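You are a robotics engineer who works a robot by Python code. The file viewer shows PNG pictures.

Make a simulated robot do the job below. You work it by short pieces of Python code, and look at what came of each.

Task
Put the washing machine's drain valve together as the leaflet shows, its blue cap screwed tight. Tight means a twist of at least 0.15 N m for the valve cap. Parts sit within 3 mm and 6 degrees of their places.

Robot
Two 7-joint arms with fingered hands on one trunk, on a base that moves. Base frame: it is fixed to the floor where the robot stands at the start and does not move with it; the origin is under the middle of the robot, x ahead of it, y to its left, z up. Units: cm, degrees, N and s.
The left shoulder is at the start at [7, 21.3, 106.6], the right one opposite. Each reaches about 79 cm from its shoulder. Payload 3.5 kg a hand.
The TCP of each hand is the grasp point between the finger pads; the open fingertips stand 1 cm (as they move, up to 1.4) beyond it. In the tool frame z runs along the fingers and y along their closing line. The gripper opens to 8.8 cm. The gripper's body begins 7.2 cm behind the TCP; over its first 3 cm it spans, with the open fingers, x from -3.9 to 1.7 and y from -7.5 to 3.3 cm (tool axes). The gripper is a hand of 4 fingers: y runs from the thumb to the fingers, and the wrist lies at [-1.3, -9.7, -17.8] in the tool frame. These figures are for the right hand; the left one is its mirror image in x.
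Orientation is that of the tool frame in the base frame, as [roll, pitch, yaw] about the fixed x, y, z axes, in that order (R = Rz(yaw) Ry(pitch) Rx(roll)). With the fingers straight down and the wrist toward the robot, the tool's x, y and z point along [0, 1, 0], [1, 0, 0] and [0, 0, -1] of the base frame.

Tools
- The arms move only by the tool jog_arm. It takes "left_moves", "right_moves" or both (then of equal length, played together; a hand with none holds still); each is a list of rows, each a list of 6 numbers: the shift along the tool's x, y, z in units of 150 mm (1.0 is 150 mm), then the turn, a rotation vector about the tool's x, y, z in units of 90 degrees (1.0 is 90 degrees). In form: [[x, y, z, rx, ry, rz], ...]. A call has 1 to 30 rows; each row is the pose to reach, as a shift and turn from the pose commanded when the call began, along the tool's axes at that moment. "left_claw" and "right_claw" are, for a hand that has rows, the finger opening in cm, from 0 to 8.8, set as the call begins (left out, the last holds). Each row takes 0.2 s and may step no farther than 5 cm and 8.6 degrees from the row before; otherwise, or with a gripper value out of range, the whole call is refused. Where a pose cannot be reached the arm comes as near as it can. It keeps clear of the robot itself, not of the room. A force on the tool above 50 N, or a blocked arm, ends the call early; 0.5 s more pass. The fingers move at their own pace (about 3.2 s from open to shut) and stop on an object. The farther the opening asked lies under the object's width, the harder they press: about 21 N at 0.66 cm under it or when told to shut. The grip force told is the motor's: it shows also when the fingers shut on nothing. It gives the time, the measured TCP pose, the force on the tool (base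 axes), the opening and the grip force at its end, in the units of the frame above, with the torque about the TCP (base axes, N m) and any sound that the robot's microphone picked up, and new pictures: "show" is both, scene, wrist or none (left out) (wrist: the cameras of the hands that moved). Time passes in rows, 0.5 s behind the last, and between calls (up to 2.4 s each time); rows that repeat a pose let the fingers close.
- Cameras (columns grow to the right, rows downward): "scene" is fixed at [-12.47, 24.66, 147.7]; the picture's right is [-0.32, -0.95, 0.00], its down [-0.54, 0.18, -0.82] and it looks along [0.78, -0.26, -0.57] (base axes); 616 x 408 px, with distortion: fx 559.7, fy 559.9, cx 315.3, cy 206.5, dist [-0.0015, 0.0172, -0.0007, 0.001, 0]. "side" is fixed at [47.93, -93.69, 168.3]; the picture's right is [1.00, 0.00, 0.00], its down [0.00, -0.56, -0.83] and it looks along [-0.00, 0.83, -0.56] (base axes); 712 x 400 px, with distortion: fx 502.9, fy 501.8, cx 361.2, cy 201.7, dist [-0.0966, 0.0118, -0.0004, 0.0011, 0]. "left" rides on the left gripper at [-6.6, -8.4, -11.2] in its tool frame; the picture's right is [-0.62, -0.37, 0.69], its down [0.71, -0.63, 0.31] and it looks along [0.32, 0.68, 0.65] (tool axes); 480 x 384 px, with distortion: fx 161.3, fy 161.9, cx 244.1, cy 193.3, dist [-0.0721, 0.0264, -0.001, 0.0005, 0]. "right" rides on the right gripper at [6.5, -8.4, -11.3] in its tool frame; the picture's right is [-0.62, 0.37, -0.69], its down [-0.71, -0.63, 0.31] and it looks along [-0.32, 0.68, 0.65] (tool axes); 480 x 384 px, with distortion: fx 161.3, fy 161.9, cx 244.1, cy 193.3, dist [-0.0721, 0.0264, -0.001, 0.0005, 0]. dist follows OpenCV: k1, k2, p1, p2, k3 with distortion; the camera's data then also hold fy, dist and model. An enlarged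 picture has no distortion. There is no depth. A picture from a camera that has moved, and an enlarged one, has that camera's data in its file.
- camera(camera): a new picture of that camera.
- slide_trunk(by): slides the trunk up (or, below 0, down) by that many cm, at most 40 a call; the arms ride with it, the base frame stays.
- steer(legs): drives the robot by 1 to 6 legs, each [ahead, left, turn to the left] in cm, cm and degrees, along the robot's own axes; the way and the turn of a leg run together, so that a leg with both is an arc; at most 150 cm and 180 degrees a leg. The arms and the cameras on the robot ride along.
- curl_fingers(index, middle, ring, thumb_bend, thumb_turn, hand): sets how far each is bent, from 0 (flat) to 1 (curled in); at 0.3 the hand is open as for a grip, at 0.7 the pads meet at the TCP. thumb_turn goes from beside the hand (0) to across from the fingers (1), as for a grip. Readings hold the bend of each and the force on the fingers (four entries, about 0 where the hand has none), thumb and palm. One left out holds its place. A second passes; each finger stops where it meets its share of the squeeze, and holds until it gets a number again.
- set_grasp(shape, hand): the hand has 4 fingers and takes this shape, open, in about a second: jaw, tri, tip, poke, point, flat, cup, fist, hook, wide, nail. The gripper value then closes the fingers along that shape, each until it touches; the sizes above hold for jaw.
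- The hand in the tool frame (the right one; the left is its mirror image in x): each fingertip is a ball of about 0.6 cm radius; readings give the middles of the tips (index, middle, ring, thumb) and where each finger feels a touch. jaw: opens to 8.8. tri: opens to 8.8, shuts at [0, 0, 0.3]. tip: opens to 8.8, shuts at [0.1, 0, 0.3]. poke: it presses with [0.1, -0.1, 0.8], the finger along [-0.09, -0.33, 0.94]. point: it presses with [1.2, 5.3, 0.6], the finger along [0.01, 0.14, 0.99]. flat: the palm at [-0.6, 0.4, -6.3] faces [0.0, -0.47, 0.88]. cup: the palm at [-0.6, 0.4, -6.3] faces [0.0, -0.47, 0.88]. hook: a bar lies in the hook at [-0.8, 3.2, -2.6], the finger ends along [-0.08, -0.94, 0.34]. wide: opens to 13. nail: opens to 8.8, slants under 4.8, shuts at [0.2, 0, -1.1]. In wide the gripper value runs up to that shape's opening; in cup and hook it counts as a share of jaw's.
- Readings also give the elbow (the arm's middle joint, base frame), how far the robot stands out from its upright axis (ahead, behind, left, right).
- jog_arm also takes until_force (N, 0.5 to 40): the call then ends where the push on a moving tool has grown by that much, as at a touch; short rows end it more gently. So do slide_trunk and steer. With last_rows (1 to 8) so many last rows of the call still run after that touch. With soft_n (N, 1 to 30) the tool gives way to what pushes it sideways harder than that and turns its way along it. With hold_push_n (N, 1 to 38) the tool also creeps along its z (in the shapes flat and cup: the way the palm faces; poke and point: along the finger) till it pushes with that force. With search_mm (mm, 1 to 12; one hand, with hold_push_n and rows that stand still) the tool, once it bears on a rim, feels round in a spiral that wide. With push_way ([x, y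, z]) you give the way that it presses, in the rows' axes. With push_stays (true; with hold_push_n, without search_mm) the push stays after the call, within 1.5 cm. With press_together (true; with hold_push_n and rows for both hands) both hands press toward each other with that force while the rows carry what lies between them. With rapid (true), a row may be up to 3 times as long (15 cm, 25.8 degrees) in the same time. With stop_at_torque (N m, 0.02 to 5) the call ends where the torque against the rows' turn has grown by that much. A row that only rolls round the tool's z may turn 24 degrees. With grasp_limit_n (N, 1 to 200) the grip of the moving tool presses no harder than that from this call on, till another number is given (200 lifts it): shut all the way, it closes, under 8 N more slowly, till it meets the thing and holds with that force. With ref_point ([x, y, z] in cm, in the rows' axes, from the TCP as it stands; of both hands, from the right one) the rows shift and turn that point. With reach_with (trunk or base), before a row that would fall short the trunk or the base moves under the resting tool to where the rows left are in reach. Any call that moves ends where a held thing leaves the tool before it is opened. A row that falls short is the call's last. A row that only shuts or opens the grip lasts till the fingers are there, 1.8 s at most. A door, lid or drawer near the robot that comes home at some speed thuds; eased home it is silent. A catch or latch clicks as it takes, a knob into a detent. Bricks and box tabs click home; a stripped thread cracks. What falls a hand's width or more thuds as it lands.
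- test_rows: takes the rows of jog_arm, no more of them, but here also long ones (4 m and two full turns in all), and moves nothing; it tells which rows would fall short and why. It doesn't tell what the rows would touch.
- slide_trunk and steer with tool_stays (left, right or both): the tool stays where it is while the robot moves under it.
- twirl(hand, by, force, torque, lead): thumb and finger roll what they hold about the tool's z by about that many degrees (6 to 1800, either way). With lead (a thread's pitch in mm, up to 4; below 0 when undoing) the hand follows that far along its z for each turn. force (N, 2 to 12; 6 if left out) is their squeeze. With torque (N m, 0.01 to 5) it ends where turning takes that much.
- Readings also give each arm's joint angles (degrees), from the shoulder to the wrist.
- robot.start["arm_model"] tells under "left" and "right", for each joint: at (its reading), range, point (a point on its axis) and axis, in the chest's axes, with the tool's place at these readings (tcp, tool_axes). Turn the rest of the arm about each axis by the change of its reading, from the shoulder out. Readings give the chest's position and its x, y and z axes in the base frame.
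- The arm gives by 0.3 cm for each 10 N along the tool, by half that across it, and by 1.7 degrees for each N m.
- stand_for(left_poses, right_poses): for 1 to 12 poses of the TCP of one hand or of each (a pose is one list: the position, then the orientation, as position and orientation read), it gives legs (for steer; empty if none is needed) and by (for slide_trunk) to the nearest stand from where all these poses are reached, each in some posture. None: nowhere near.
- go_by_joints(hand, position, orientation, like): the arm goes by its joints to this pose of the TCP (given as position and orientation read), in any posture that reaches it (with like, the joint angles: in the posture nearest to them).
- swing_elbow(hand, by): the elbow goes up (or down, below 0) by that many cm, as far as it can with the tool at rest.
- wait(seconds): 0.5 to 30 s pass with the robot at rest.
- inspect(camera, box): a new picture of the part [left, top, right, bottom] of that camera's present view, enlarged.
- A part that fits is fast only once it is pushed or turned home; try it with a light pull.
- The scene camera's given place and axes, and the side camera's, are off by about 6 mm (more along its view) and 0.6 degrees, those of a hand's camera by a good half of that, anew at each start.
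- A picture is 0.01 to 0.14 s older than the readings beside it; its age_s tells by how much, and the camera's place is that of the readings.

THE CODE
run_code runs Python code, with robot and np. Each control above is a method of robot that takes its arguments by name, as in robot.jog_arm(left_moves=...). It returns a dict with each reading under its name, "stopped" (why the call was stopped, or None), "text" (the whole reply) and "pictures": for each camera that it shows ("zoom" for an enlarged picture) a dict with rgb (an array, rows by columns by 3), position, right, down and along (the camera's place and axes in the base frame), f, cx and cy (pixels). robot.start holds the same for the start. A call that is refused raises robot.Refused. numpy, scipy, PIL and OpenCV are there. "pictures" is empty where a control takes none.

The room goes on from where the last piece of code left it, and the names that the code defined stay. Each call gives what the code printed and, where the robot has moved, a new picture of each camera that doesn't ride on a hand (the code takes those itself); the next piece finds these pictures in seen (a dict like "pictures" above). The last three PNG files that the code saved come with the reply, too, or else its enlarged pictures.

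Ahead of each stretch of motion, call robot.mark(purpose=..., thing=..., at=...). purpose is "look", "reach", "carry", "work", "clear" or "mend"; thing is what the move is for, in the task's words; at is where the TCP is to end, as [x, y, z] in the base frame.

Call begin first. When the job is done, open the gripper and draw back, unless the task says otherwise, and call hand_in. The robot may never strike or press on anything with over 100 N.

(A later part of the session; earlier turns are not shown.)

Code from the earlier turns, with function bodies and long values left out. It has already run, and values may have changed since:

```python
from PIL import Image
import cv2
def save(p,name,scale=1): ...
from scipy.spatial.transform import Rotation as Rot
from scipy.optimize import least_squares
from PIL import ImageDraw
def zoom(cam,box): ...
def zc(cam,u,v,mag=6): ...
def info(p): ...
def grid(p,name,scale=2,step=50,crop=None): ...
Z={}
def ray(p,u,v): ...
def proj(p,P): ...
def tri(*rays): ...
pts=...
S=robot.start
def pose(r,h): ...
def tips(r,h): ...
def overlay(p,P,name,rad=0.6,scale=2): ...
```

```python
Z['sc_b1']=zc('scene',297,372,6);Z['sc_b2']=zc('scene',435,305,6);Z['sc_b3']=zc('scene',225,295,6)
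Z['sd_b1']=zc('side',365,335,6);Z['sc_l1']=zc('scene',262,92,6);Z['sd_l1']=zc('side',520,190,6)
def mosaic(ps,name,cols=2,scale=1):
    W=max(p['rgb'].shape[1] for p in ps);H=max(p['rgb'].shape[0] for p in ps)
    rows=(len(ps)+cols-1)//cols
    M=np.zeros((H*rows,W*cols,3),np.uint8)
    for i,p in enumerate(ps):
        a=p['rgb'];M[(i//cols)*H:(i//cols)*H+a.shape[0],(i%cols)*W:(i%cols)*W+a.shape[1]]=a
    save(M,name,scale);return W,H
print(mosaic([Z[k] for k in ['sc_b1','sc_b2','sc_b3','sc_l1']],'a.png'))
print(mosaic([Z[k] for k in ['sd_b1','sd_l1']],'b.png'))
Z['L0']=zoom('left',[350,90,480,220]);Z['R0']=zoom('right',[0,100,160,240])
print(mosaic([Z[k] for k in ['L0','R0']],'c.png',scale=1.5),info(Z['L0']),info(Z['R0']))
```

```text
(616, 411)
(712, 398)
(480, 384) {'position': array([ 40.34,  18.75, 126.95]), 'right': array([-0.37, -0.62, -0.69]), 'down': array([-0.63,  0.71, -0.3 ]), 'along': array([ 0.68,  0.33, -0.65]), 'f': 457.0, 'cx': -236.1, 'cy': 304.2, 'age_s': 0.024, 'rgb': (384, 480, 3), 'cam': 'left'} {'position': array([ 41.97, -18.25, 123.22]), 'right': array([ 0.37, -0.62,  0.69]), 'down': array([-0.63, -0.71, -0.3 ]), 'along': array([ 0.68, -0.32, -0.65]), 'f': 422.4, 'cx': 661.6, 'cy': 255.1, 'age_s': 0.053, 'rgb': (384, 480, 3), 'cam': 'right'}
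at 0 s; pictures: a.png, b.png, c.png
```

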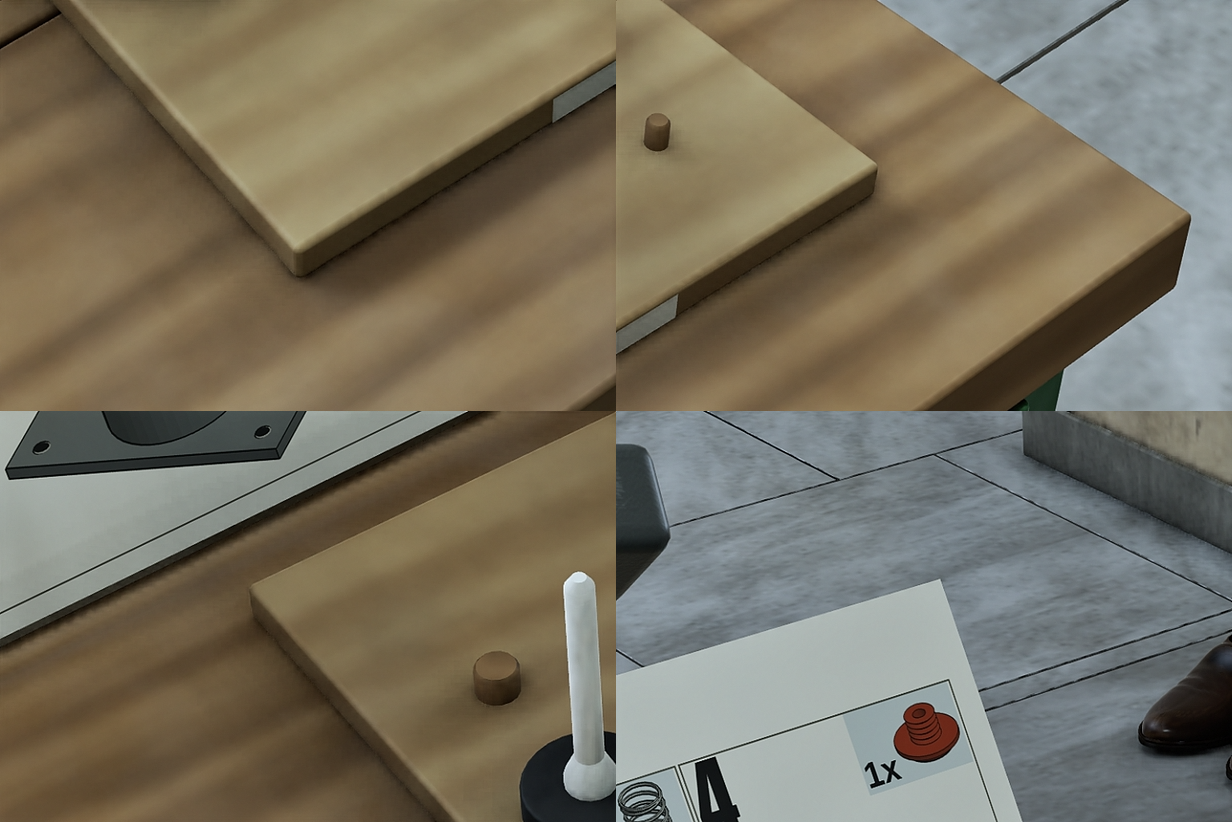

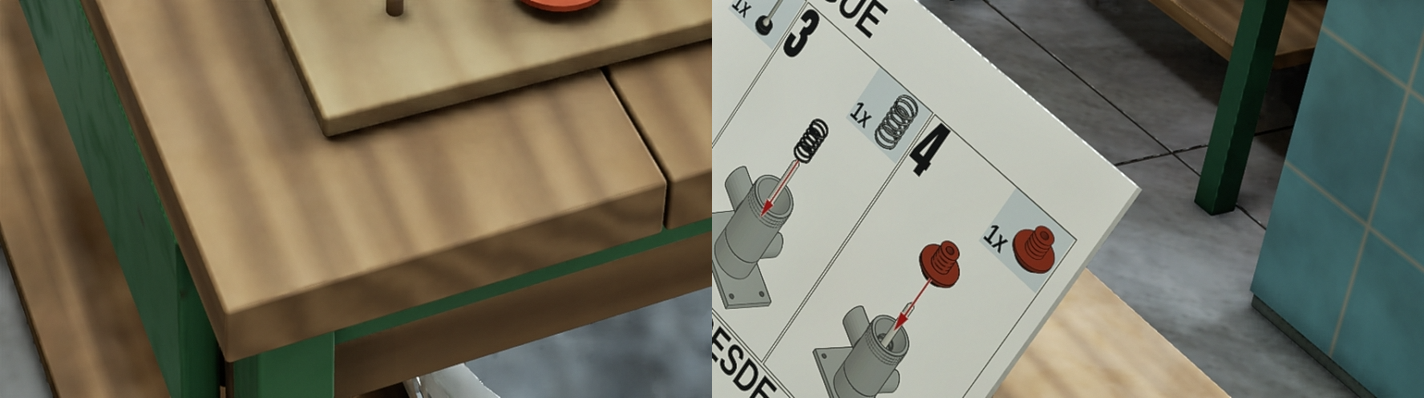

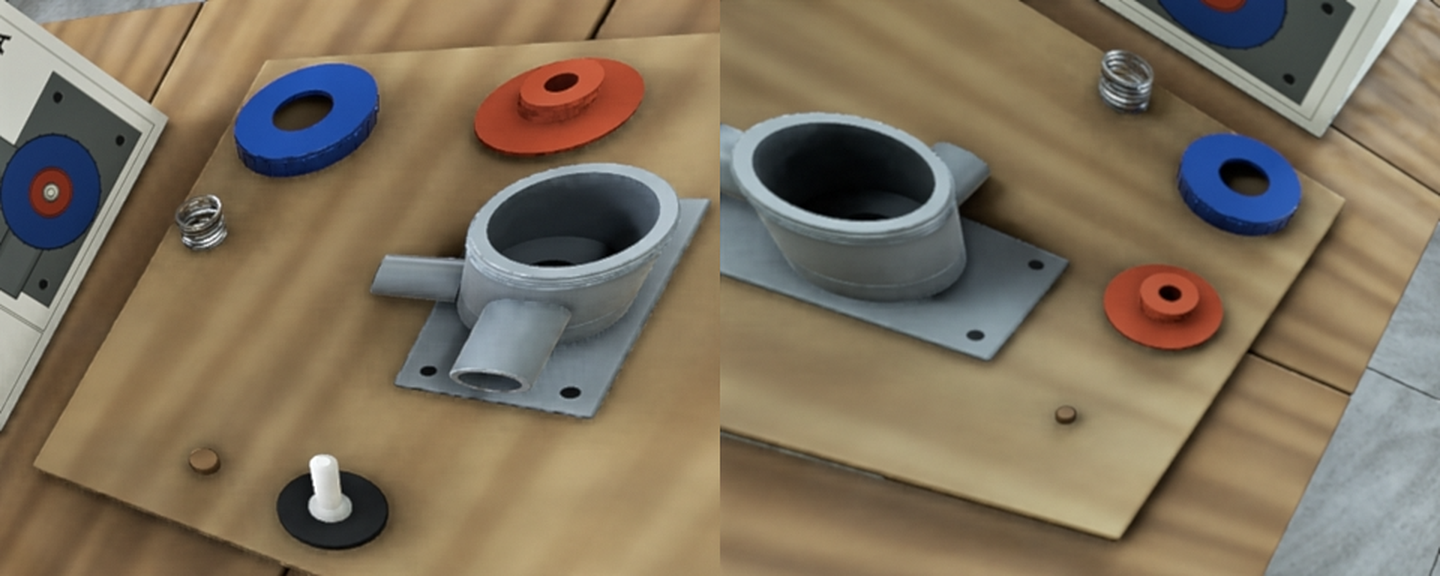

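```python
def o(n,u,v,s=2,sig=1.0): return (Z[n],(u+.5)/s-.5,(v+.5)/s-.5,sig)
OBS={k:[o(*x) for x in v] for k,v in pts.items()}
OBS['body_top']+=[o('L0',573,217,1.5,1.5),o('R0',843-720,172,1.5,1.5)]
OBS['cap_top']+=[o('L0',303,110,1.5),o('R0',1244-720,176,1.5)]
OBS['red_top']+=[o('L0',561,82,1.5),o('R0',1169-720,293,1.5)]
OBS['hole1']+=[o('L0',570,393,1.5)]
OBS['hole2']+=[o('R0',975-720,335,1.5)]
OBS['hole3']=[o('R0',1036-720,265,1.5),o('sd_body',841,624)]
OBS['hole4']=[o('L0',428,371,1.5),o('sc_body',319,581)]
OBS['peg']+=[o('L0',203,459,1.5)]
OBS['peg2']=[o('R0',1066-720,413,1.5),o('sd_parts',193,621),o('sc_b2',657-616,120,1)]
OBS['corner']+=[o('L0',265,61,1.5,2),o('R0',1344-720,199,1.5,2)]
OBS['c2']=[o('sc_b1',299,254,1,2),o('sd_body',100,186,2,2)]
OBS['c3']=[o('sc_b2',878-616,167,1,2),o('sd_b1',326,122,1,2),o('R0',1121-720,539,1.5,2)]
OBS['c4']=[o('sc_b3',249,585-411,1,2),o('L0',33,465,1.5,2)]
OBS['tc']=[o('sc_b2',1192-616,215,1,3),o('sd_b1',226,315,1,3)]
OBS['lf_top']=[o('sc_l1',950-616,680-411,1),o('sd_l1',1077-712,239,1)]
OBS['lf_bot']=[o('sc_parts',305,100),o('sd_parts',1254,399),o('L0',153,124,1.5),o('R0',1310-720,119,1.5)]
tL,tR=tips(S,'left'),tips(S,'right')
KN=[(tL[2],o('sc_L',458,198,2,3)),(tL[1],o('sc_L',607,210,2,3)),(tL[3],o('sc_L',775,662,2,4)),
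(tR[0],o('sc_R',335,373,2,3)),(tR[1],o('sc_R',430,364,2,3)),(tR[2],o('sc_R',527,326,2,3)),(tR[3],o('sc_R',829,705,2,3)),
(tL[3],o('sd_L',464,546,2,2)),(tL[0],o('sd_L',922,562,2,2)),(tR[3],o('sd_plug',379,380,2,2)),(tR[2],o('sd_plug',1068,478,2,2))]
CAMS=['scene','side','left','right']
CORR={c:np.zeros(6) for c in CAMS}
def fix(p,C=None):
    c=(C or CORR)[p['cam']]
    M=np.stack([p['right'],p['down'],p['along']],1)
    U,_,Vt=np.linalg.svd(M);M=U@Vt
    q=dict(p);q['position']=p['position']+M@c[:3]
    M=M@Rot.from_rotvec(np.radians(c[3:])).as_matrix()
    q['right'],q['down'],q['along']=M.T
    return q
def bundle(verbose=True):
    global CORR,PT
    names=list(OBS)
    P0=[tri(*[ray(fix(p),u,v) for p,u,v,s in OBS[n]])[0] for n in names]
    def un(x): return {c:x[6*i:6*i+6] for i,c in enumerate(CAMS)},dict(zip(names,x[24:].reshape(-1,3)))
    def res(x):
        C,P=un(x);r=[]
        for c in CAMS:
            k=1 if c in('scene','side') else .55
            r+=list(C[c]/(k*np.array([.5,.5,.8,.5,.5,.5])))
        for n in names:
            for p,u,v,s in OBS[n]: r+=list((proj(fix(p,C),P[n])[0]-[u,v])/s)
        for Q,(p,u,v,s) in KN: r+=list((proj(fix(p,C),Q)[0]-[u,v])/s)
        for grp,s in((['corner','c2','c3','c4'],.05),(['hole1','hole2','hole3','hole4'],.02)):
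            z=np.array([P[n][2] for n in grp]);r+=list((z-z.mean())/s)
        return np.array(r)
    sol=least_squares(res,np.concatenate([CORR[c] for c in CAMS]+P0),loss='soft_l1',f_scale=2)
    CORR,PT=un(sol.x)
    if verbose:
        sd=np.sqrt(np.diag(np.linalg.inv(sol.jac.T@sol.jac)))[24:].reshape(-1,3)
        print(CORR)
        for n,s_ in zip(names,sd): print(n,PT[n],s_,[np.round(proj(fix(p),PT[n])[0]-[u,v],1).tolist() for p,u,v,s in OBS[n]])
        print([np.round(proj(fix(p),Q)[0]-[u,v],1).tolist() for Q,(p,u,v,s) in KN])
bundle()
```

```text
{'scene': array([-0.04, -0.74, -0.84, -0.21, -0.16, -0.18]), 'side': array([ 0.04, -0.03, -0.03, -0.23,  0.11, -0.1 ]), 'left': array([-0.34,  0.08,  0.38,  0.14,  0.02,  0.14]), 'right': array([-0.3 , -0.08,  0.47, -0.3 , -0.19,  0.23])}
body_top [51.11 -0.59 88.23] [0.08 0.05 0.08] [[0.4, -0.0], [-1.3, -0.5], [-1.9, 1.3], [2.2, -0.1]]
stem_top [49.34 11.39 89.73] [0.08 0.04 0.08] [[0.0, 0.0], [0.0, -0.0]]
disc_top [49.34 11.39 82.33] [0.1  0.05 0.1 ] [[0.0, 0.0], [0.0, -0.0]]
red_top [56.88 -8.12 83.71] [0.09 0.05 0.09] [[-0.5, 0.2], [0.1, 0.1], [0.6, -0.4], [0.2, -0.2]]
cap_top [64.97 -4.54 83.08] [0.1  0.06 0.1 ] [[0.2, 0.1], [-0.1, -0.2], [-0.7, -0.1], [0.1, 0.3]]
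spring_top [64.48  2.41 83.83] [0.11 0.06 0.1 ] [[0.1, 0.1], [0.1, -0.1]]
hole1 [47.66  2.44 81.6 ] [0.09 0.05 0.09] [[-0.3, -0.2], [-0.0, 0.2], [0.4, -0.1]]
hole2 [50.72 -5.17 81.6 ] [0.09 0.05 0.09] [[0.1, -0.0], [0.2, -0.1], [-0.2, 0.2]]
peg [54.64 12.71 82.11] [0.1  0.05 0.11] [[0.0, -0.1], [-0.3, 0.2], [-0.4, -0.1]]
corner [70.08 -7.77 81.07] [0.12 0.07 0.11] [[0.0, 0.5], [0.5, -0.4], [1.4, -0.7], [0.6, 0.3]]
hole3 [54.6  -3.63 81.61] [0.1  0.07 0.09] [[-0.3, 0.0], [0.2, 0.2]]
hole4 [51.56  4.01 81.6 ] [0.1  0.05 0.09] [[-0.0, -0.1], [-0.0, 0.1]]
peg2 [50.27 -9.93 82.09] [0.09 0.05 0.09] [[-0.7, -0.5], [0.3, 0.3], [0.3, -0.1]]
c2 [38.41 10.78 81.07] [0.09 0.07 0.11] [[-0.8, -0.5], [-1.2, 2.0]]
c3 [ 47.56 -15.65  81.04] [0.1  0.07 0.1 ] [[0.4, -1.1], [0.1, -0.3], [-1.4, 0.3]]
c4 [61.11 18.55 81.06] [0.15 0.09 0.11] [[0.4, 0.3], [-1.5, 0.2]]
tc [ 43.97 -23.86  79.9 ] [0.12 0.1  0.13] [[0.3, 0.2], [0.4, -0.3]]
lf_top [ 85.     2.14 103.81] [0.11 0.07 0.1 ] [[-0.2, -0.4], [-0.3, 0.6]]
lf_bot [72.62 -2.42 81.09] [0.12 0.07 0.12] [[0.1, 0.0], [0.4, -0.2], [0.6, 0.4], [-0.3, 0.1]]
[[-0.7, 5.2], [-1.5, -1.5], [2.5, -5.6], [0.9, -1.3], [-2.4, 0.6], [-0.4, 2.8], [1.6, -0.4], [0.4, -0.7], [1.4, -0.1], [0.2, -1.0], [-0.9, 1.0]]
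at 0 s; pictures: none, as the robot has not moved
```

```python
from scipy.ndimage import map_coordinates, gaussian_filter
def circ(c,r,n=(0,0,1),ang=None):
    n=np.array(n,float);n/=np.linalg.norm(n)
    a=np.cross([0,1,0],n);a/=np.linalg.norm(a);b=np.cross(n,a)
    t=np.radians(np.arange(0,360,4) if ang is None else np.asarray(ang))
    return np.array(c)+r*(np.outer(np.cos(t),a)+np.outer(np.sin(t),b))
def draw(ps,circles,name,scale=2,crop=None,half=None):
    ims=[]
    for p in ps:
        q=fix(p);im=Image.fromarray(p['rgb']);im=im.resize((im.width*scale,im.height*scale),Image.LANCZOS);d=ImageDraw.Draw(im)
        for c in circles:
            P=circ(*c) if isinstance(c,(tuple,list)) else c
            for u,v in (proj(q,P)+.5)*scale: d.ellipse([u-.8,v-.8,u+.8,v+.8],fill='yellow')
        if crop is not None:
            u,v=(proj(q,crop)[0]+.5)*scale;h=half*q['f']/((crop-q['position'])@q['along'])*scale
            im=im.crop((int(u-h),int(v-h),int(u+h),int(v+h))).resize((640,640),Image.LANCZOS)
        ims.append(im)
    M=Image.new('RGB',(sum(i.width for i in ims),max(i.height for i in ims)));x=0
    for i in ims: M.paste(i,(x,0));x+=i.width
    M.save(name)
def edges(p,c,r,n,ang,w):
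    q=fix(p);U=proj(q,circ(c,r,n,ang));T=proj(q,circ(c,r,n,np.asarray(ang)+1))-U
    N=np.stack([T[:,1],-T[:,0]],1);N/=np.linalg.norm(N,axis=1)[:,None]
    s=np.arange(-w,w+.01,.25);X=U[:,None]+N[:,None]*s[None,:,None]
    im=gaussian_filter(p['rgb'].astype(float),(.6,.6,0))
    V=np.stack([map_coordinates(im[...,k],[X[...,1],X[...,0]],order=3,mode='nearest') for k in range(3)],-1)
    G=np.linalg.norm(np.gradient(V,axis=1),axis=-1)*4
    i=G.argmax(1);ok=(i>0)&(i<len(s)-1)&(G.max(1)>4)&(U[:,0]>2)&(U[:,1]>2)&(U[:,0]<im.shape[1]-3)&(U[:,1]<im.shape[0]-3)
    return np.asarray(ang)[ok],X[np.arange(len(U)),i][ok],N[ok]
def arc(p,c,a0,a1,step=4):
    d=fix(p)['position']-c;b=np.degrees(np.arctan2(d[1],d[0]));return np.arange(b+a0,b+a1,step)
def fitc(ps,c,r,n=(0,0,1),arcs=None,ws=(4,2.5,1.5),fixr=False,fixz=False):
    x=np.array([*c,r],float);x0=x.copy()
    for w in ws:
        E=[(fix(p),*edges(p,x[:3],x[3],n,arc(p,x[:3],*(arcs[i] if arcs else (0,360))),w)) for i,p in enumerate(ps)]
        def res(x): return np.concatenate([((proj(q,circ(x[:3],x[3],n,a))-X)*N).sum(1) for q,a,X,N in E]+[[(x[3]-x0[3])*(1e4 if fixr else 0),(x[2]-x0[2])*(1e4 if fixz else 0)]])
        sol=least_squares(res,x,loss='cauchy',f_scale=.5);x=sol.x
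    return x,float(np.median(abs(sol.fun))),[len(e[1]) for e in E]
F={}
F['bore']=fitc([Z['sc_body'],Z['sd_body']],PT['body_top'],1.98)
F['redhole']=fitc([Z['sc_parts'],Z['sd_parts']],PT['red_top'],.47)
F['caphole']=fitc([Z['sc_parts'],Z['sd_parts']],PT['cap_top'],1.23)
F['redtop']=fitc([Z['sc_parts'],Z['sd_parts']],PT['red_top'],1.13)
F['captop']=fitc([Z['sc_parts'],Z['sd_parts']],PT['cap_top'],2.83,arcs=[(80,280)]*2)
F['spring']=fitc([Z['sc_parts'],Z['sd_parts']],PT['spring_top'],1.0)
F['disc']=fitc([Z['sc_plug'],Z['sd_plug']],PT['disc_top'],1.88,arcs=[(80,280)]*2)
F['flange']=fitc([Z['sc_parts'],Z['sd_parts']],PT['red_top']-[0,0,1.7],2.35,arcs=[(80,280)]*2,ws=(6,3,1.5))
for k in F: print(k,F[k])
C=[(F[k][0][:3],F[k][0][3]) for k in F]
draw([Z['sc_parts']],C,'a.png');draw([Z['sd_parts']],C,'b.png');draw([Z['sc_plug'],Z['sd_plug']],C+[(PT['disc_top']-[0,0,.9],1.88),(PT['stem_top']-[0,0,.4],.4)],'c.png',crop=PT['disc_top']+[0,0,3],half=5)
```

```text
bore (array([51.14, -0.58, 88.23,  1.99]), 0.009662097403810854, [90, 90])
redhole (array([56.87, -8.13, 83.73,  0.47]), 0.01776294492568033, [91, 90])
caphole (array([64.97, -4.54, 83.09,  1.24]), 0.24756389302335025, [90, 90])
redtop (array([56.87, -8.13, 83.73,  1.13]), 0.00825558344751906, [89, 89])
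captop (array([64.97, -4.53, 83.04,  2.84]), 0.22798719405324358, [48, 46])
spring (array([64.39,  2.43, 83.84,  0.92]), 0.3585277687284411, [68, 79])
disc (array([49.32, 11.4 , 82.36,  1.89]), 0.2124825576253169, [44, 44])
flange (array([56.86, -8.13, 82.1 ,  2.38]), 0.22769600706805304, [38, 37])
at 0 s; pictures: a.png, b.png, c.png
```

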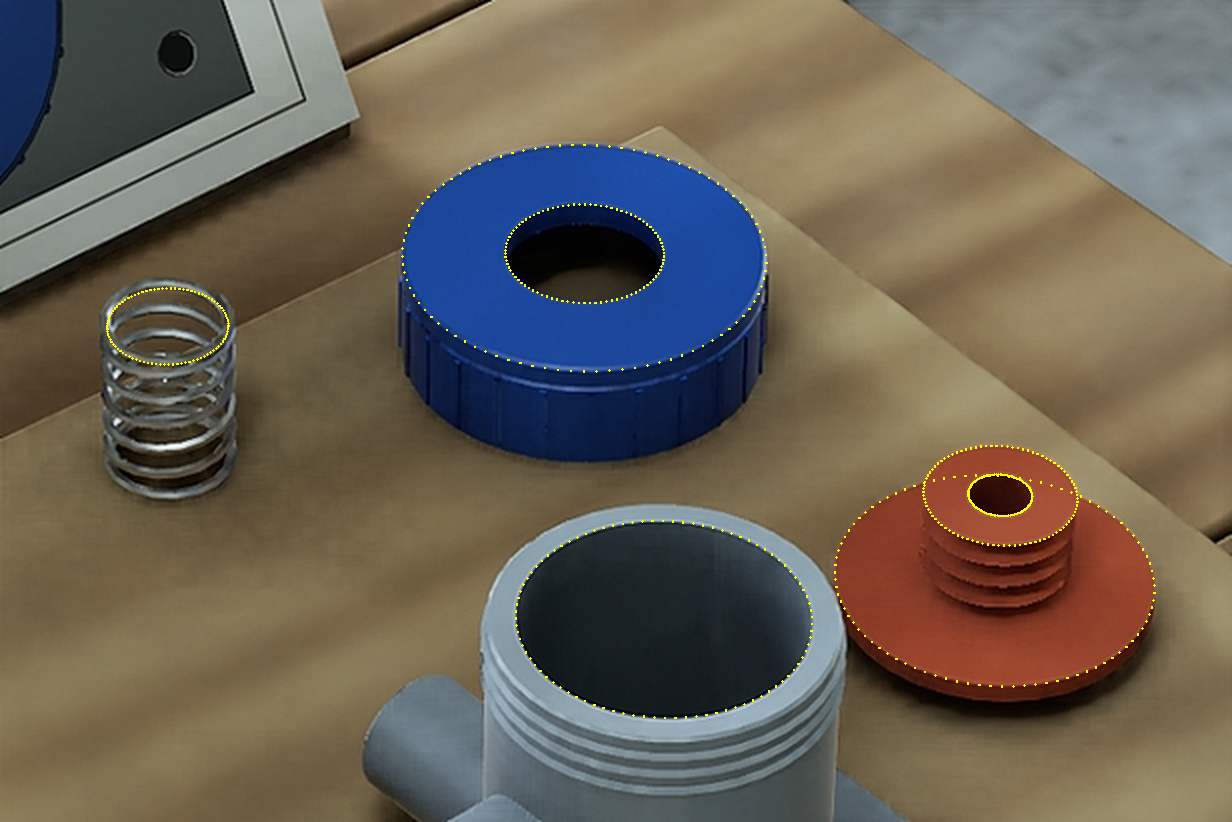

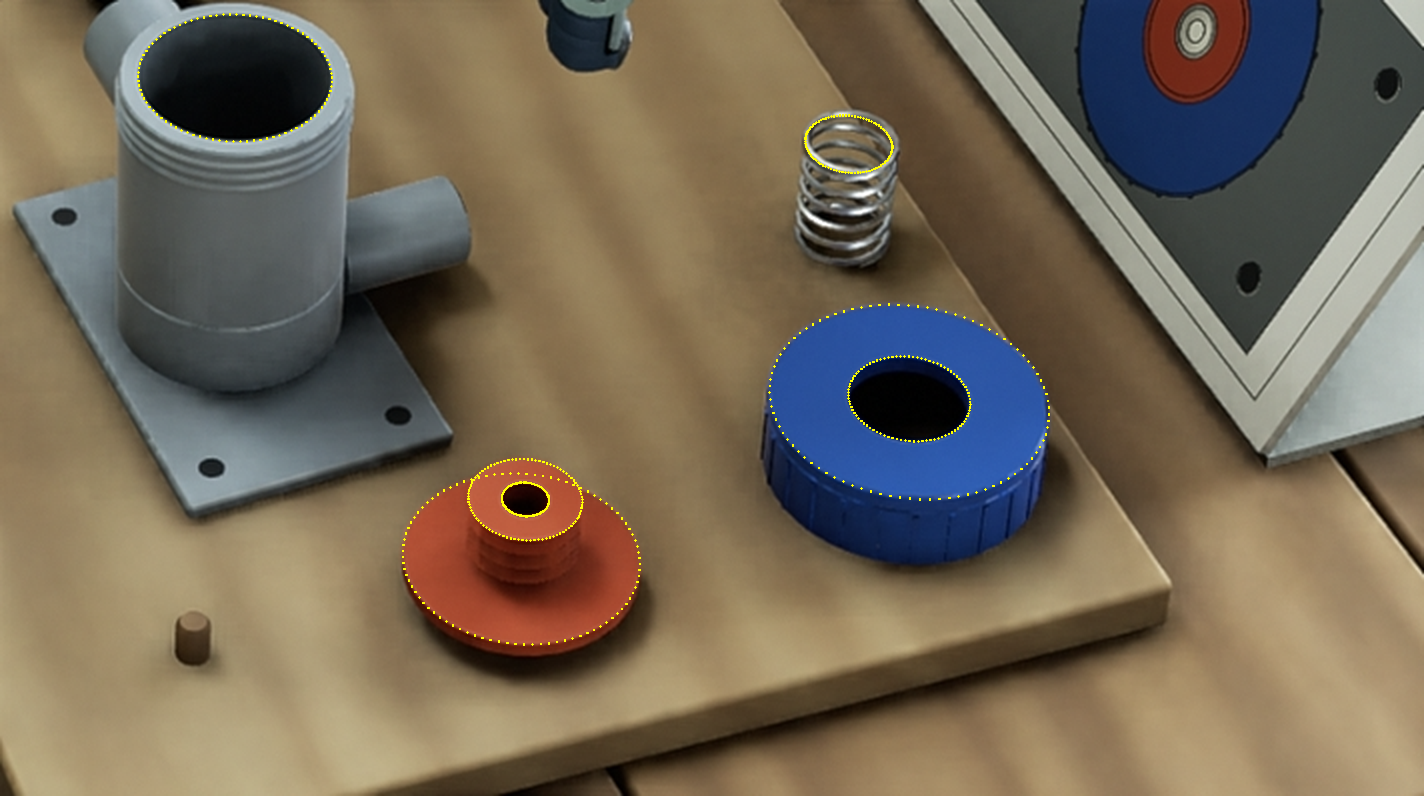

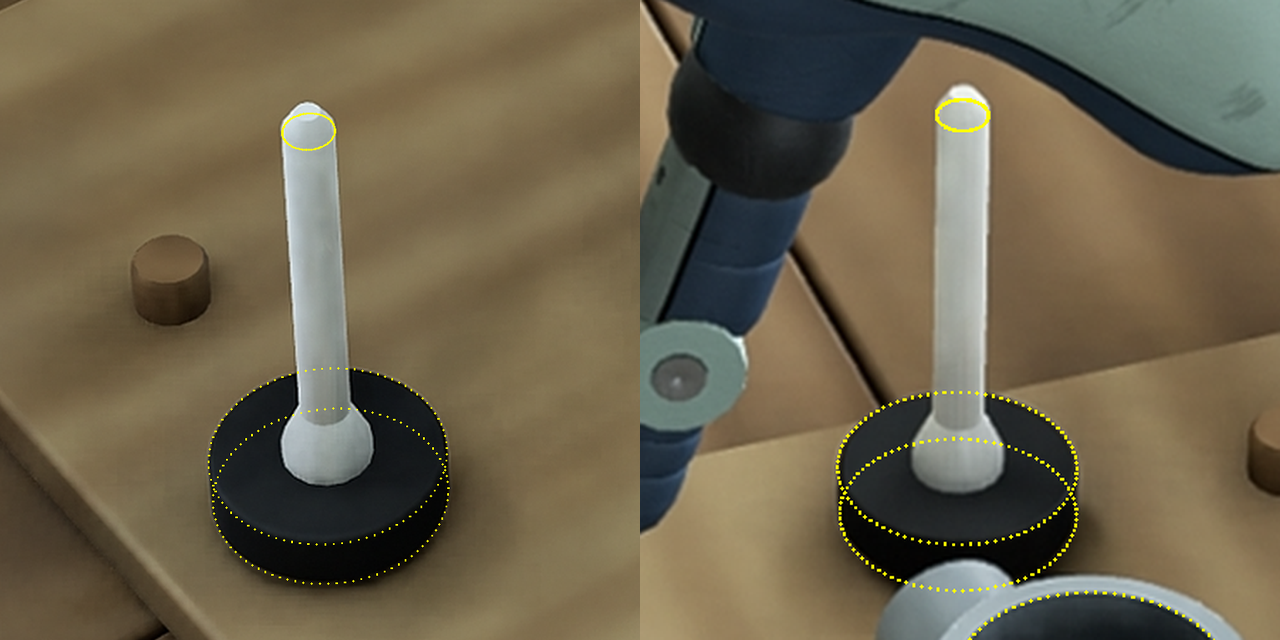

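```python
def RD(yaw=0): return Rot.from_euler('xyz',[180,0,90+yaw],degrees=True)
CMD={h:pose(S,h) for h in('left','right')}
def row(h,p,R):
    p0,R0=CMD[h]
    return list(R0.inv().apply(np.array(p,float)-p0)/15)+list(np.degrees((R0.inv()*R).as_rotvec())/90)
def test(h,*poses):
    r=robot.test_rows(**{h+'_moves':[row(h,p,R) for p,R in poses]});return r
B=F['bore'][0][:3].copy()
r=test('left',([49.3,11.4,93],RD(-20)),([49.3,11.4,88],RD(-20)),([51.1,-.6,98],RD(-20)),([51.1,-.6,90],RD(-20)));print(r)
r=test('right',([64.4,2.4,90],RD(20)),([64.4,2.4,83],RD(20)),([51.1,-.6,98],RD(20)),([51.1,-.6,89],RD(20)));print(r['text'])
for y in(-90,-60,-30,0,30,60,90,120):
    print(y,test('right',([51.1,-.6,98],RD(20)),([51.1,-.6,88],RD(20)),([51.1,-.6,88],RD(y)))['text'])
print(robot.stand_for(left_poses=[[49.3,11.4,88,180,0,70]],right_poses=[[64.4,2.4,83,180,0,110],[51.1,-.6,88,180,0,60],[51.1,-.6,88,180,0,170]]))
```

```text
{'stopped': None, 'text': 'every row is in reach\nleft fingertips at the last pose, as now bent (base frame): [[55.4, -2.9, 89.8], [56.0, -1.6, 89.7], [56.4, -0.3, 90.0], [46.2, 1.0, 89.9]]', 'every row is in reach': '', 'left fingertips at the last pose, as now bent (base frame)': [[55.4, -2.9, 89.8], [56.0, -1.6, 89.7], [56.4, -0.3, 90.0], [46.2, 1.0, 89.9]], 'pictures': {}}
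every row is in reach
right fingertips at the last pose, as now bent (base frame): [[55.5, 1.5, 88.9], [56.0, 0.2, 88.8], [56.5, -1.1, 89.1], [46.3, -2.4, 89.0]]
-90 right hand would fall short: row 1, 2, 3 (row 1: the arm would meet the robot's body; short by 19.7 cm and 14.0 degrees; the last pose is in reach with the trunk moved by 20.0 cm; with reach_with the robot looks for a place from which the rows are in reach)
right fingertips at the last pose, as now bent (base frame): [[51.5, -5.6, 87.9], [50.1, -5.7, 87.8], [48.7, -5.7, 88.1], [51.0, 4.3, 88.0]]
-60 right hand would fall short: row 1, 2, 3 (row 1: the arm would meet the robot's body; short by 19.7 cm and 14.0 degrees; the last pose is in reach with the trunk moved by 20.0 cm; with reach_with the robot looks for a place from which the rows are in reach)
right fingertips at the last pose, as now bent (base frame): [[53.9, -4.7, 87.9], [52.7, -5.5, 87.8], [51.5, -6.2, 88.1], [48.5, 3.7, 88.0]]
-30 right hand would fall short: row 1, 2 (row 1: the arm would meet the robot's body; short by 19.7 cm and 14.0 degrees; another posture of the arm reaches the last pose; with reach_with the robot looks for a place from which the rows are in reach)
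right fingertips at the last pose, as now bent (base frame): [[55.5, -2.7, 87.9], [54.9, -4.0, 87.8], [54.2, -5.2, 88.1], [46.7, 1.8, 88.0]]
0 right hand would fall short: row 1, 2 (row 1: the arm would meet the robot's body; short by 19.7 cm and 14.0 degrees; another posture of the arm reaches the last pose; with reach_with the robot looks for a place from which the rows are in reach)
right fingertips at the last pose, as now bent (base frame): [[55.9, -0.2, 87.9], [56.0, -1.6, 87.8], [56.0, -3.0, 88.1], [46.0, -0.7, 88.0]]
30 right hand would fall short: row 1, 2 (row 1: the arm would meet the robot's body; short by 19.7 cm and 14.0 degrees; another posture of the arm reaches the last pose; with reach_with the robot looks for a place from which the rows are in reach)
right fingertips at the last pose, as now bent (base frame): [[55.0, 2.2, 87.9], [55.8, 1.0, 87.8], [56.5, -0.2, 88.1], [46.7, -3.2, 88.0]]
60 right hand would fall short: row 1, 2 (row 1: the arm would meet the robot's body; short by 19.7 cm and 14.0 degrees; another posture of the arm reaches the last pose; with reach_with the robot looks for a place from which the rows are in reach)
right fingertips at the last pose, as now bent (base frame): [[53.0, 3.8, 87.9], [54.3, 3.2, 87.8], [55.5, 2.5, 88.1], [48.5, -5.0, 88.0]]
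90 right hand would fall short: row 1, 2 (row 1: the arm would meet the robot's body; short by 19.7 cm and 14.0 degrees; another posture of the arm reaches the last pose; with reach_with the robot looks for a place from which the rows are in reach)
right fingertips at the last pose, as now bent (base frame): [[50.5, 4.2, 87.9], [51.9, 4.3, 87.8], [53.3, 4.3, 88.1], [51.0, -5.7, 88.0]]
120 right hand would fall short: row 1, 2 (row 1: the arm would meet the robot's body; short by 19.7 cm and 14.0 degrees; another posture of the arm reaches the last pose; with reach_with the robot looks for a place from which the rows are in reach)
right fingertips at the last pose, as now bent (base frame): [[48.1, 3.3, 87.9], [49.3, 4.1, 87.8], [50.5, 4.8, 88.1], [53.5, -5.0, 88.0]]
{'stopped': None, 'text': 'legs: [[7.5, 0.0, 0.0]]\nby: 0.0', 'legs': [[7.5, 0.0, 0.0]], 'by': 0.0, 'pictures': {}}
at 0 s; pictures: scene, side
```

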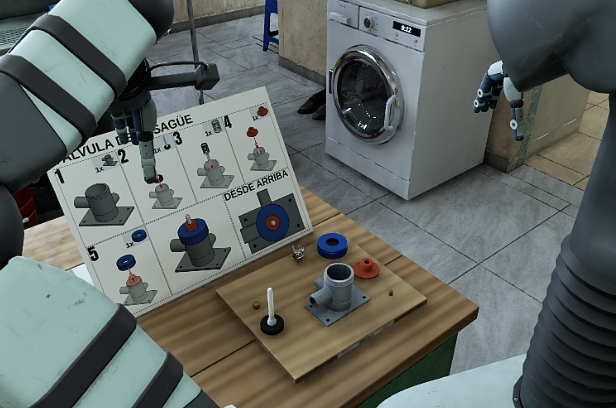

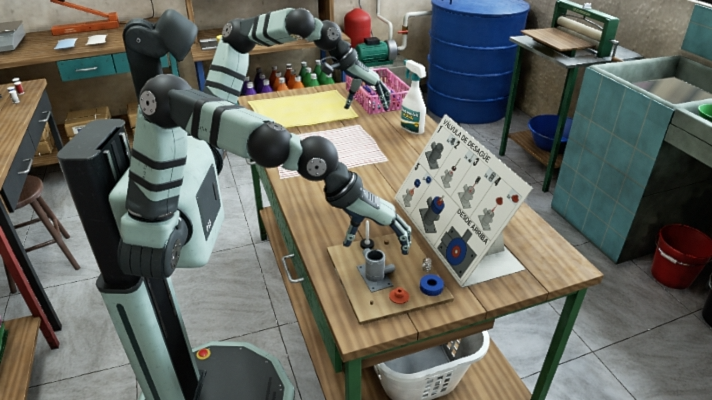

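```python
AM=S['arm_model']
def fk(h,q,r=S):
    m=AM[h];R=np.eye(3);t=np.zeros(3);P=[]
    for i in range(7):
        a=np.array(m['axis'][i]);a/=np.linalg.norm(a);p=np.array(m['point'][i])
        P.append(R@p+t)
        Ri=Rot.from_rotvec(a*np.radians(q[i]-m['at'][i])).as_matrix()
        t=t+R@(p-Ri@p);R=R@Ri
    A=np.array(r['chest axes']).T;c=np.array(r['chest position'])
    return c+A@(R@np.array(m['tcp'])+t),Rot.from_matrix(A@R@np.array(m['tool_axes']).T),c+np.array(P)@A.T
def ik(h,p,R,q0,w=.002,r=S):
    rg=np.array(AM[h]['range'])
    def res(q):
        a,b,_=fk(h,q,r);return np.concatenate([a-p,np.degrees((b*R.inv()).as_rotvec())*.3,(q-q0)*w])
    s=least_squares(res,np.clip(q0,rg[:,0]+1,rg[:,1]-1),bounds=(rg[:,0],rg[:,1]))
    return s.x,np.linalg.norm(s.fun[:6])
print(fk('right',S['right_joint angles'])[0],S['right_position'])
rng=np.random.default_rng(0)
def survey(h,p,R,n=40):
    rg=np.array(AM[h]['range']);out=[]
    for i in range(n):
        q,e=ik(h,np.array(p),R,rng.uniform(rg[:,0],rg[:,1]),w=.0005)
        if e<.1: out.append((q,fk(h,q)[2][3],min((q-rg[:,0]).min(),(rg[:,1]-q).min())))
    out.sort(key=lambda x:x[1][2]);last=None
    for q,e,m in out:
        if last is None or abs(q-last).max()>15: print('  ',q.round(0),e.round(0),round(m));last=q
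for h,p,y in [('right',[64.4,2.4,83],30),('right',[51.1,-.6,89],30),('right',[51.1,-.6,89],90),('right',[51.1,-.6,89],-20),('left',[49.3,11.4,88],-30),('left',[51.1,-.6,92],-60)]:
    print(h,p,y);survey(h,p,RD(y))
```

```text
[ 49.98 -24.73 112.02] [50.35, -24.76, 111.89]
right [64.4, 2.4, 83] 30
   [  68.   -2.  147.   49.   60.   53. -117.] [ 35. -19.  98.] 0
   [  76.    2.  126.   48.   62.   36. -101.] [ 36. -20. 101.] 21
   [ 87.   5.  99.  50.  57.  16. -82.] [ 37. -21. 105.] 27
   [100.   3.  65.  57.  42.  -3. -58.] [ 36. -20. 111.] 26
   [110.  -4.  39.  62.  22. -13. -36.] [ 35. -18. 115.] 19
   [116. -23.  -5.  62. -19. -14.   5.] [ 33. -10. 116.] 0
   [115. -10.  22.  63.   6. -15. -20.] [ 34. -15. 116.] 13
   [117. -19.   4.  63. -11. -15.  -4.] [ 33. -12. 117.] 4
right [51.1, -0.6, 89] 30
   [ 40.  -6. 147. 106. -43. 110. 149.] [ 28. -17.  86.] 0
   [ 85.  21. 112.  99.  84.  27. -49.] [ 35. -29. 105.] 0
   [108.  23.  80. 104.  60.  13. -39.] [ 34. -30. 115.] 24
   [120.  19.  63. 106.  46.   8. -33.] [ 32. -28. 120.] 38
   [132.  11.  45. 107.  28.   3. -24.] [ 30. -25. 125.] 34
   [140.   1.  32. 108.  13.   1. -17.] [ 28. -20. 128.] 24
   [148. -23.   6. 108. -20.   2.  -0.] [ 24.  -9. 128.] 0
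   [144.  -6.  23. 108.   2.   0. -11.] [ 26. -17. 129.] 17
right [51.1, -0.6, 89] 90
   [  84.   18.  119.   71.   84.   -8. -127.] [ 36. -28. 105.] 0
   [ 105.   23.   77.   82.   49.  -31. -107.] [ 34. -30. 113.] 35
   [119.  19.  51.  86.  19. -38. -90.] [ 33. -28. 119.] 42
   [124. -23. -26.  74. -78. -14. -34.] [ 31. -11. 120.] 0
   [124.  13.  37.  87.   1. -39. -80.] [ 32. -26. 121.] 36
   [128.   7.  26.  86. -15. -38. -70.] [ 32. -24. 123.] 30
right [51.1, -0.6, 89] -20
   [116.  -1.  72.  92.  84.   9.  21.] [ 34. -18. 119.] 0
   [131.  -9.  52.  97.  62.  -4.  29.] [ 30. -15. 124.] 14
   [143. -19.  37. 100.  41. -12.  39.] [ 25. -10. 127.] 4
left [49.3, 11.4, 88] -30
   [ 78.  41. 120. 113.  84.  23. -56.] [ 31.  39. 103.] 0
   [ 98.  45.  91. 115.  66.  15. -51.] [ 30.  40. 110.] 18
   [ -66.  137. -110.  117.   52.   11.  -47.] [ 29.  40. 115.] 0
   [122.  40.  60. 117.  45.   9. -45.] [ 28.  39. 118.] 27
   [ -47.  147. -138.  118.   31.    7.  -40.] [ 27.  36. 123.] 0
   [134.  32.  40. 118.  29.   6. -39.] [ 27.  35. 123.] 26
   [142.  20.  24. 119.  12.   5. -33.] [ 26.  30. 127.] 25
   [145. -23. -17. 118. -42.   9. -14.] [ 25.  11. 127.] 0
   [146.   8.  12. 119.  -4.   4. -28.] [ 26.  25. 129.] 24
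left [51.1, -0.6, 92] -60
   [ 90.  23. 112.  90.  75.   5. -84.] [ 35.  30. 107.] 9
   [118.  23.  68.  97.  39. -12. -67.] [ 32.  31. 119.] 45
   [128.  18.  50.  98.  22. -16. -58.] [ 31.  28. 123.] 41
   [136.  11.  36.  99.   5. -18. -49.] [ 29.  25. 126.] 34
   [143. -22.  -6.  96. -47. -10. -22.] [ 26.  11. 127.] 1
   [140.   4.  25.  99.  -8. -18. -43.] [ 28.  22. 127.] 27
   [144. -15.   2.  97. -38. -13. -27.] [ 26.  13. 128.] 8
at 0 s; pictures: none, as the robot has not moved
```

```python
from scipy.spatial.transform import Slerp
from scipy.interpolate import BSpline
LAST=S
def show(r,hs=('left','right')):
    global LAST;LAST=r
    print('t',r['clock'],'stopped:',r['stopped'])
    for h in hs:
        print(h,*[f"{k}={r.get(h+'_'+k)}" for k in['position','orientation','wrist_force','wrist_torque','gripper_width','grasp_force','finger forces','fingertips','joint angles','elbow']])
    for k in r:
        if k not in S and k!='pictures': print('  +',k,r[k])
def curve(P,vmax=3.5,acc=1.0,nmin=3,vend=0):
    P=np.array(P,float);k=min(2,len(P)-1)
    kn=np.concatenate([[0]*k,np.linspace(0,1,len(P)-k+1),[1]*k]);X=BSpline(kn,P,k)(np.linspace(0,1,600))
    s=np.concatenate([[0],np.cumsum(np.linalg.norm(np.diff(X,axis=0),axis=1))]);L=max(s[-1],1e-6)
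    n=int(min(30,max(nmin,np.ceil(1.5*L/vmax),np.ceil(np.sqrt(6*L/acc)))))
    t=np.arange(1,n+1)/n;f=3*t*t-2*t**3
    return np.stack([np.interp(f*L,s,X[:,i]) for i in range(3)],1),f
def plan(h,via,R=None,rot=(0,.85),**kw):
    p0,R0=CMD[h];R=R0 if R is None else R
    X,f=curve([p0]+list(via),**kw)
    g=np.clip((f-rot[0])/(rot[1]-rot[0]),0,1)
    Rs=Slerp([0,1],Rot.concatenate([R0,R]))(g)
    return [(X[i],Rs[i]) for i in range(len(X))]
def run(left=None,right=None,quiet=False,**kw):
    global LAST
    a={};pl={h:p for h,p in(('left',left),('right',right)) if p}
    n=max(len(p) for p in pl.values())
    for h,p in pl.items():
        p=p+[p[-1]]*(n-len(p));a[h+'_moves']=[[float(x) for x in row(h,*q)] for q in p]
    r=robot.jog_arm(**a,**kw)
    for h,p in pl.items():
        CMD[h]=(np.array(p[-1][0],float),p[-1][1]) if not r['stopped'] and not any(k in kw for k in('hold_push_n','soft_n')) else pose(r,h)
    LAST=r
    if not quiet: show(r,list(pl))
    return r
def chk(h,p): return robot.test_rows(**{h+'_moves':[[float(x) for x in row(h,*q)] for q in p]})['text']
PL=np.array([49.33,11.39,88.7])
pl=plan('left',[PL+[0,0,11],PL],RD(-30));print(len(pl),chk('left',pl))
robot.mark(purpose='reach',thing='plunger',at=PL.tolist())
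r=robot.set_grasp(shape='tri',hand='left');show(r,['left'])
r=run(left=pl,left_claw=3.0)
Z['sc_g1']=zc('scene',270,298,6);Z['sd_g1']=zc('side',367,232,6)
overlay(fix(Z['sc_g1']),tips(r,'left'),'a.png');overlay(fix(Z['sd_g1']),tips(r,'left'),'b.png')
Z['L_g1']=zc('left',262,232,4);overlay(fix(Z['L_g1']),tips(r,'left'),'c.png')
```

```text
14 every row is in reach
left fingertips at the last pose, as now bent (base frame): [[53.2, 8.4, 88.5], [54.0, 9.6, 88.4], [54.7, 10.8, 88.7], [44.9, 13.8, 88.6]]
t 0.9 stopped: None
left position=[48.93, 25.45, 115.71] orientation=[-179.9, 0.1, 90.0] wrist_force=[-0.2, -0.6, -0.1] wrist_torque=[0.0, 0.01, 0.0] gripper_width=8.63 grasp_force=0.0 finger forces=[0.1, 0.0, 0.0, 0.0, 0.1, 0.1] fingertips=[[-0.72, 4.88, 0.22], [0.66, 5.02, 0.34], [2.07, -0.69, -4.33], [-0.05, -4.94, 0.07]] joint angles=[165.2, 35.4, 46.8, 93.2, 69.5, -29.1, -38.6] elbow=[15.28, 36.68, 130.34]
t 4.6 stopped: None
left position=[49.17, 11.22, 88.63] orientation=[179.8, -0.1, 60.0] wrist_force=[0.2, 0.0, -0.7] wrist_torque=[0.01, -0.01, 0.01] gripper_width=3.02 grasp_force=0.1 finger forces=[0.0, 0.1, 0.1, 0.1, 0.0, 0.1] fingertips=[[-0.71, 2.08, 0.28], [0.67, 2.15, 0.3], [2.13, -0.6, -4.63], [0.02, -2.17, 0.25]] joint angles=[130.3, 36.7, 49.5, 119.3, 37.7, 7.4, -40.8] elbow=[27.34, 37.09, 121.22]
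  + left joints allow a turn about the tool's z of [180.0, -120.0]
at 5 s; pictures: scene, side, a.png, b.png, c.png
```

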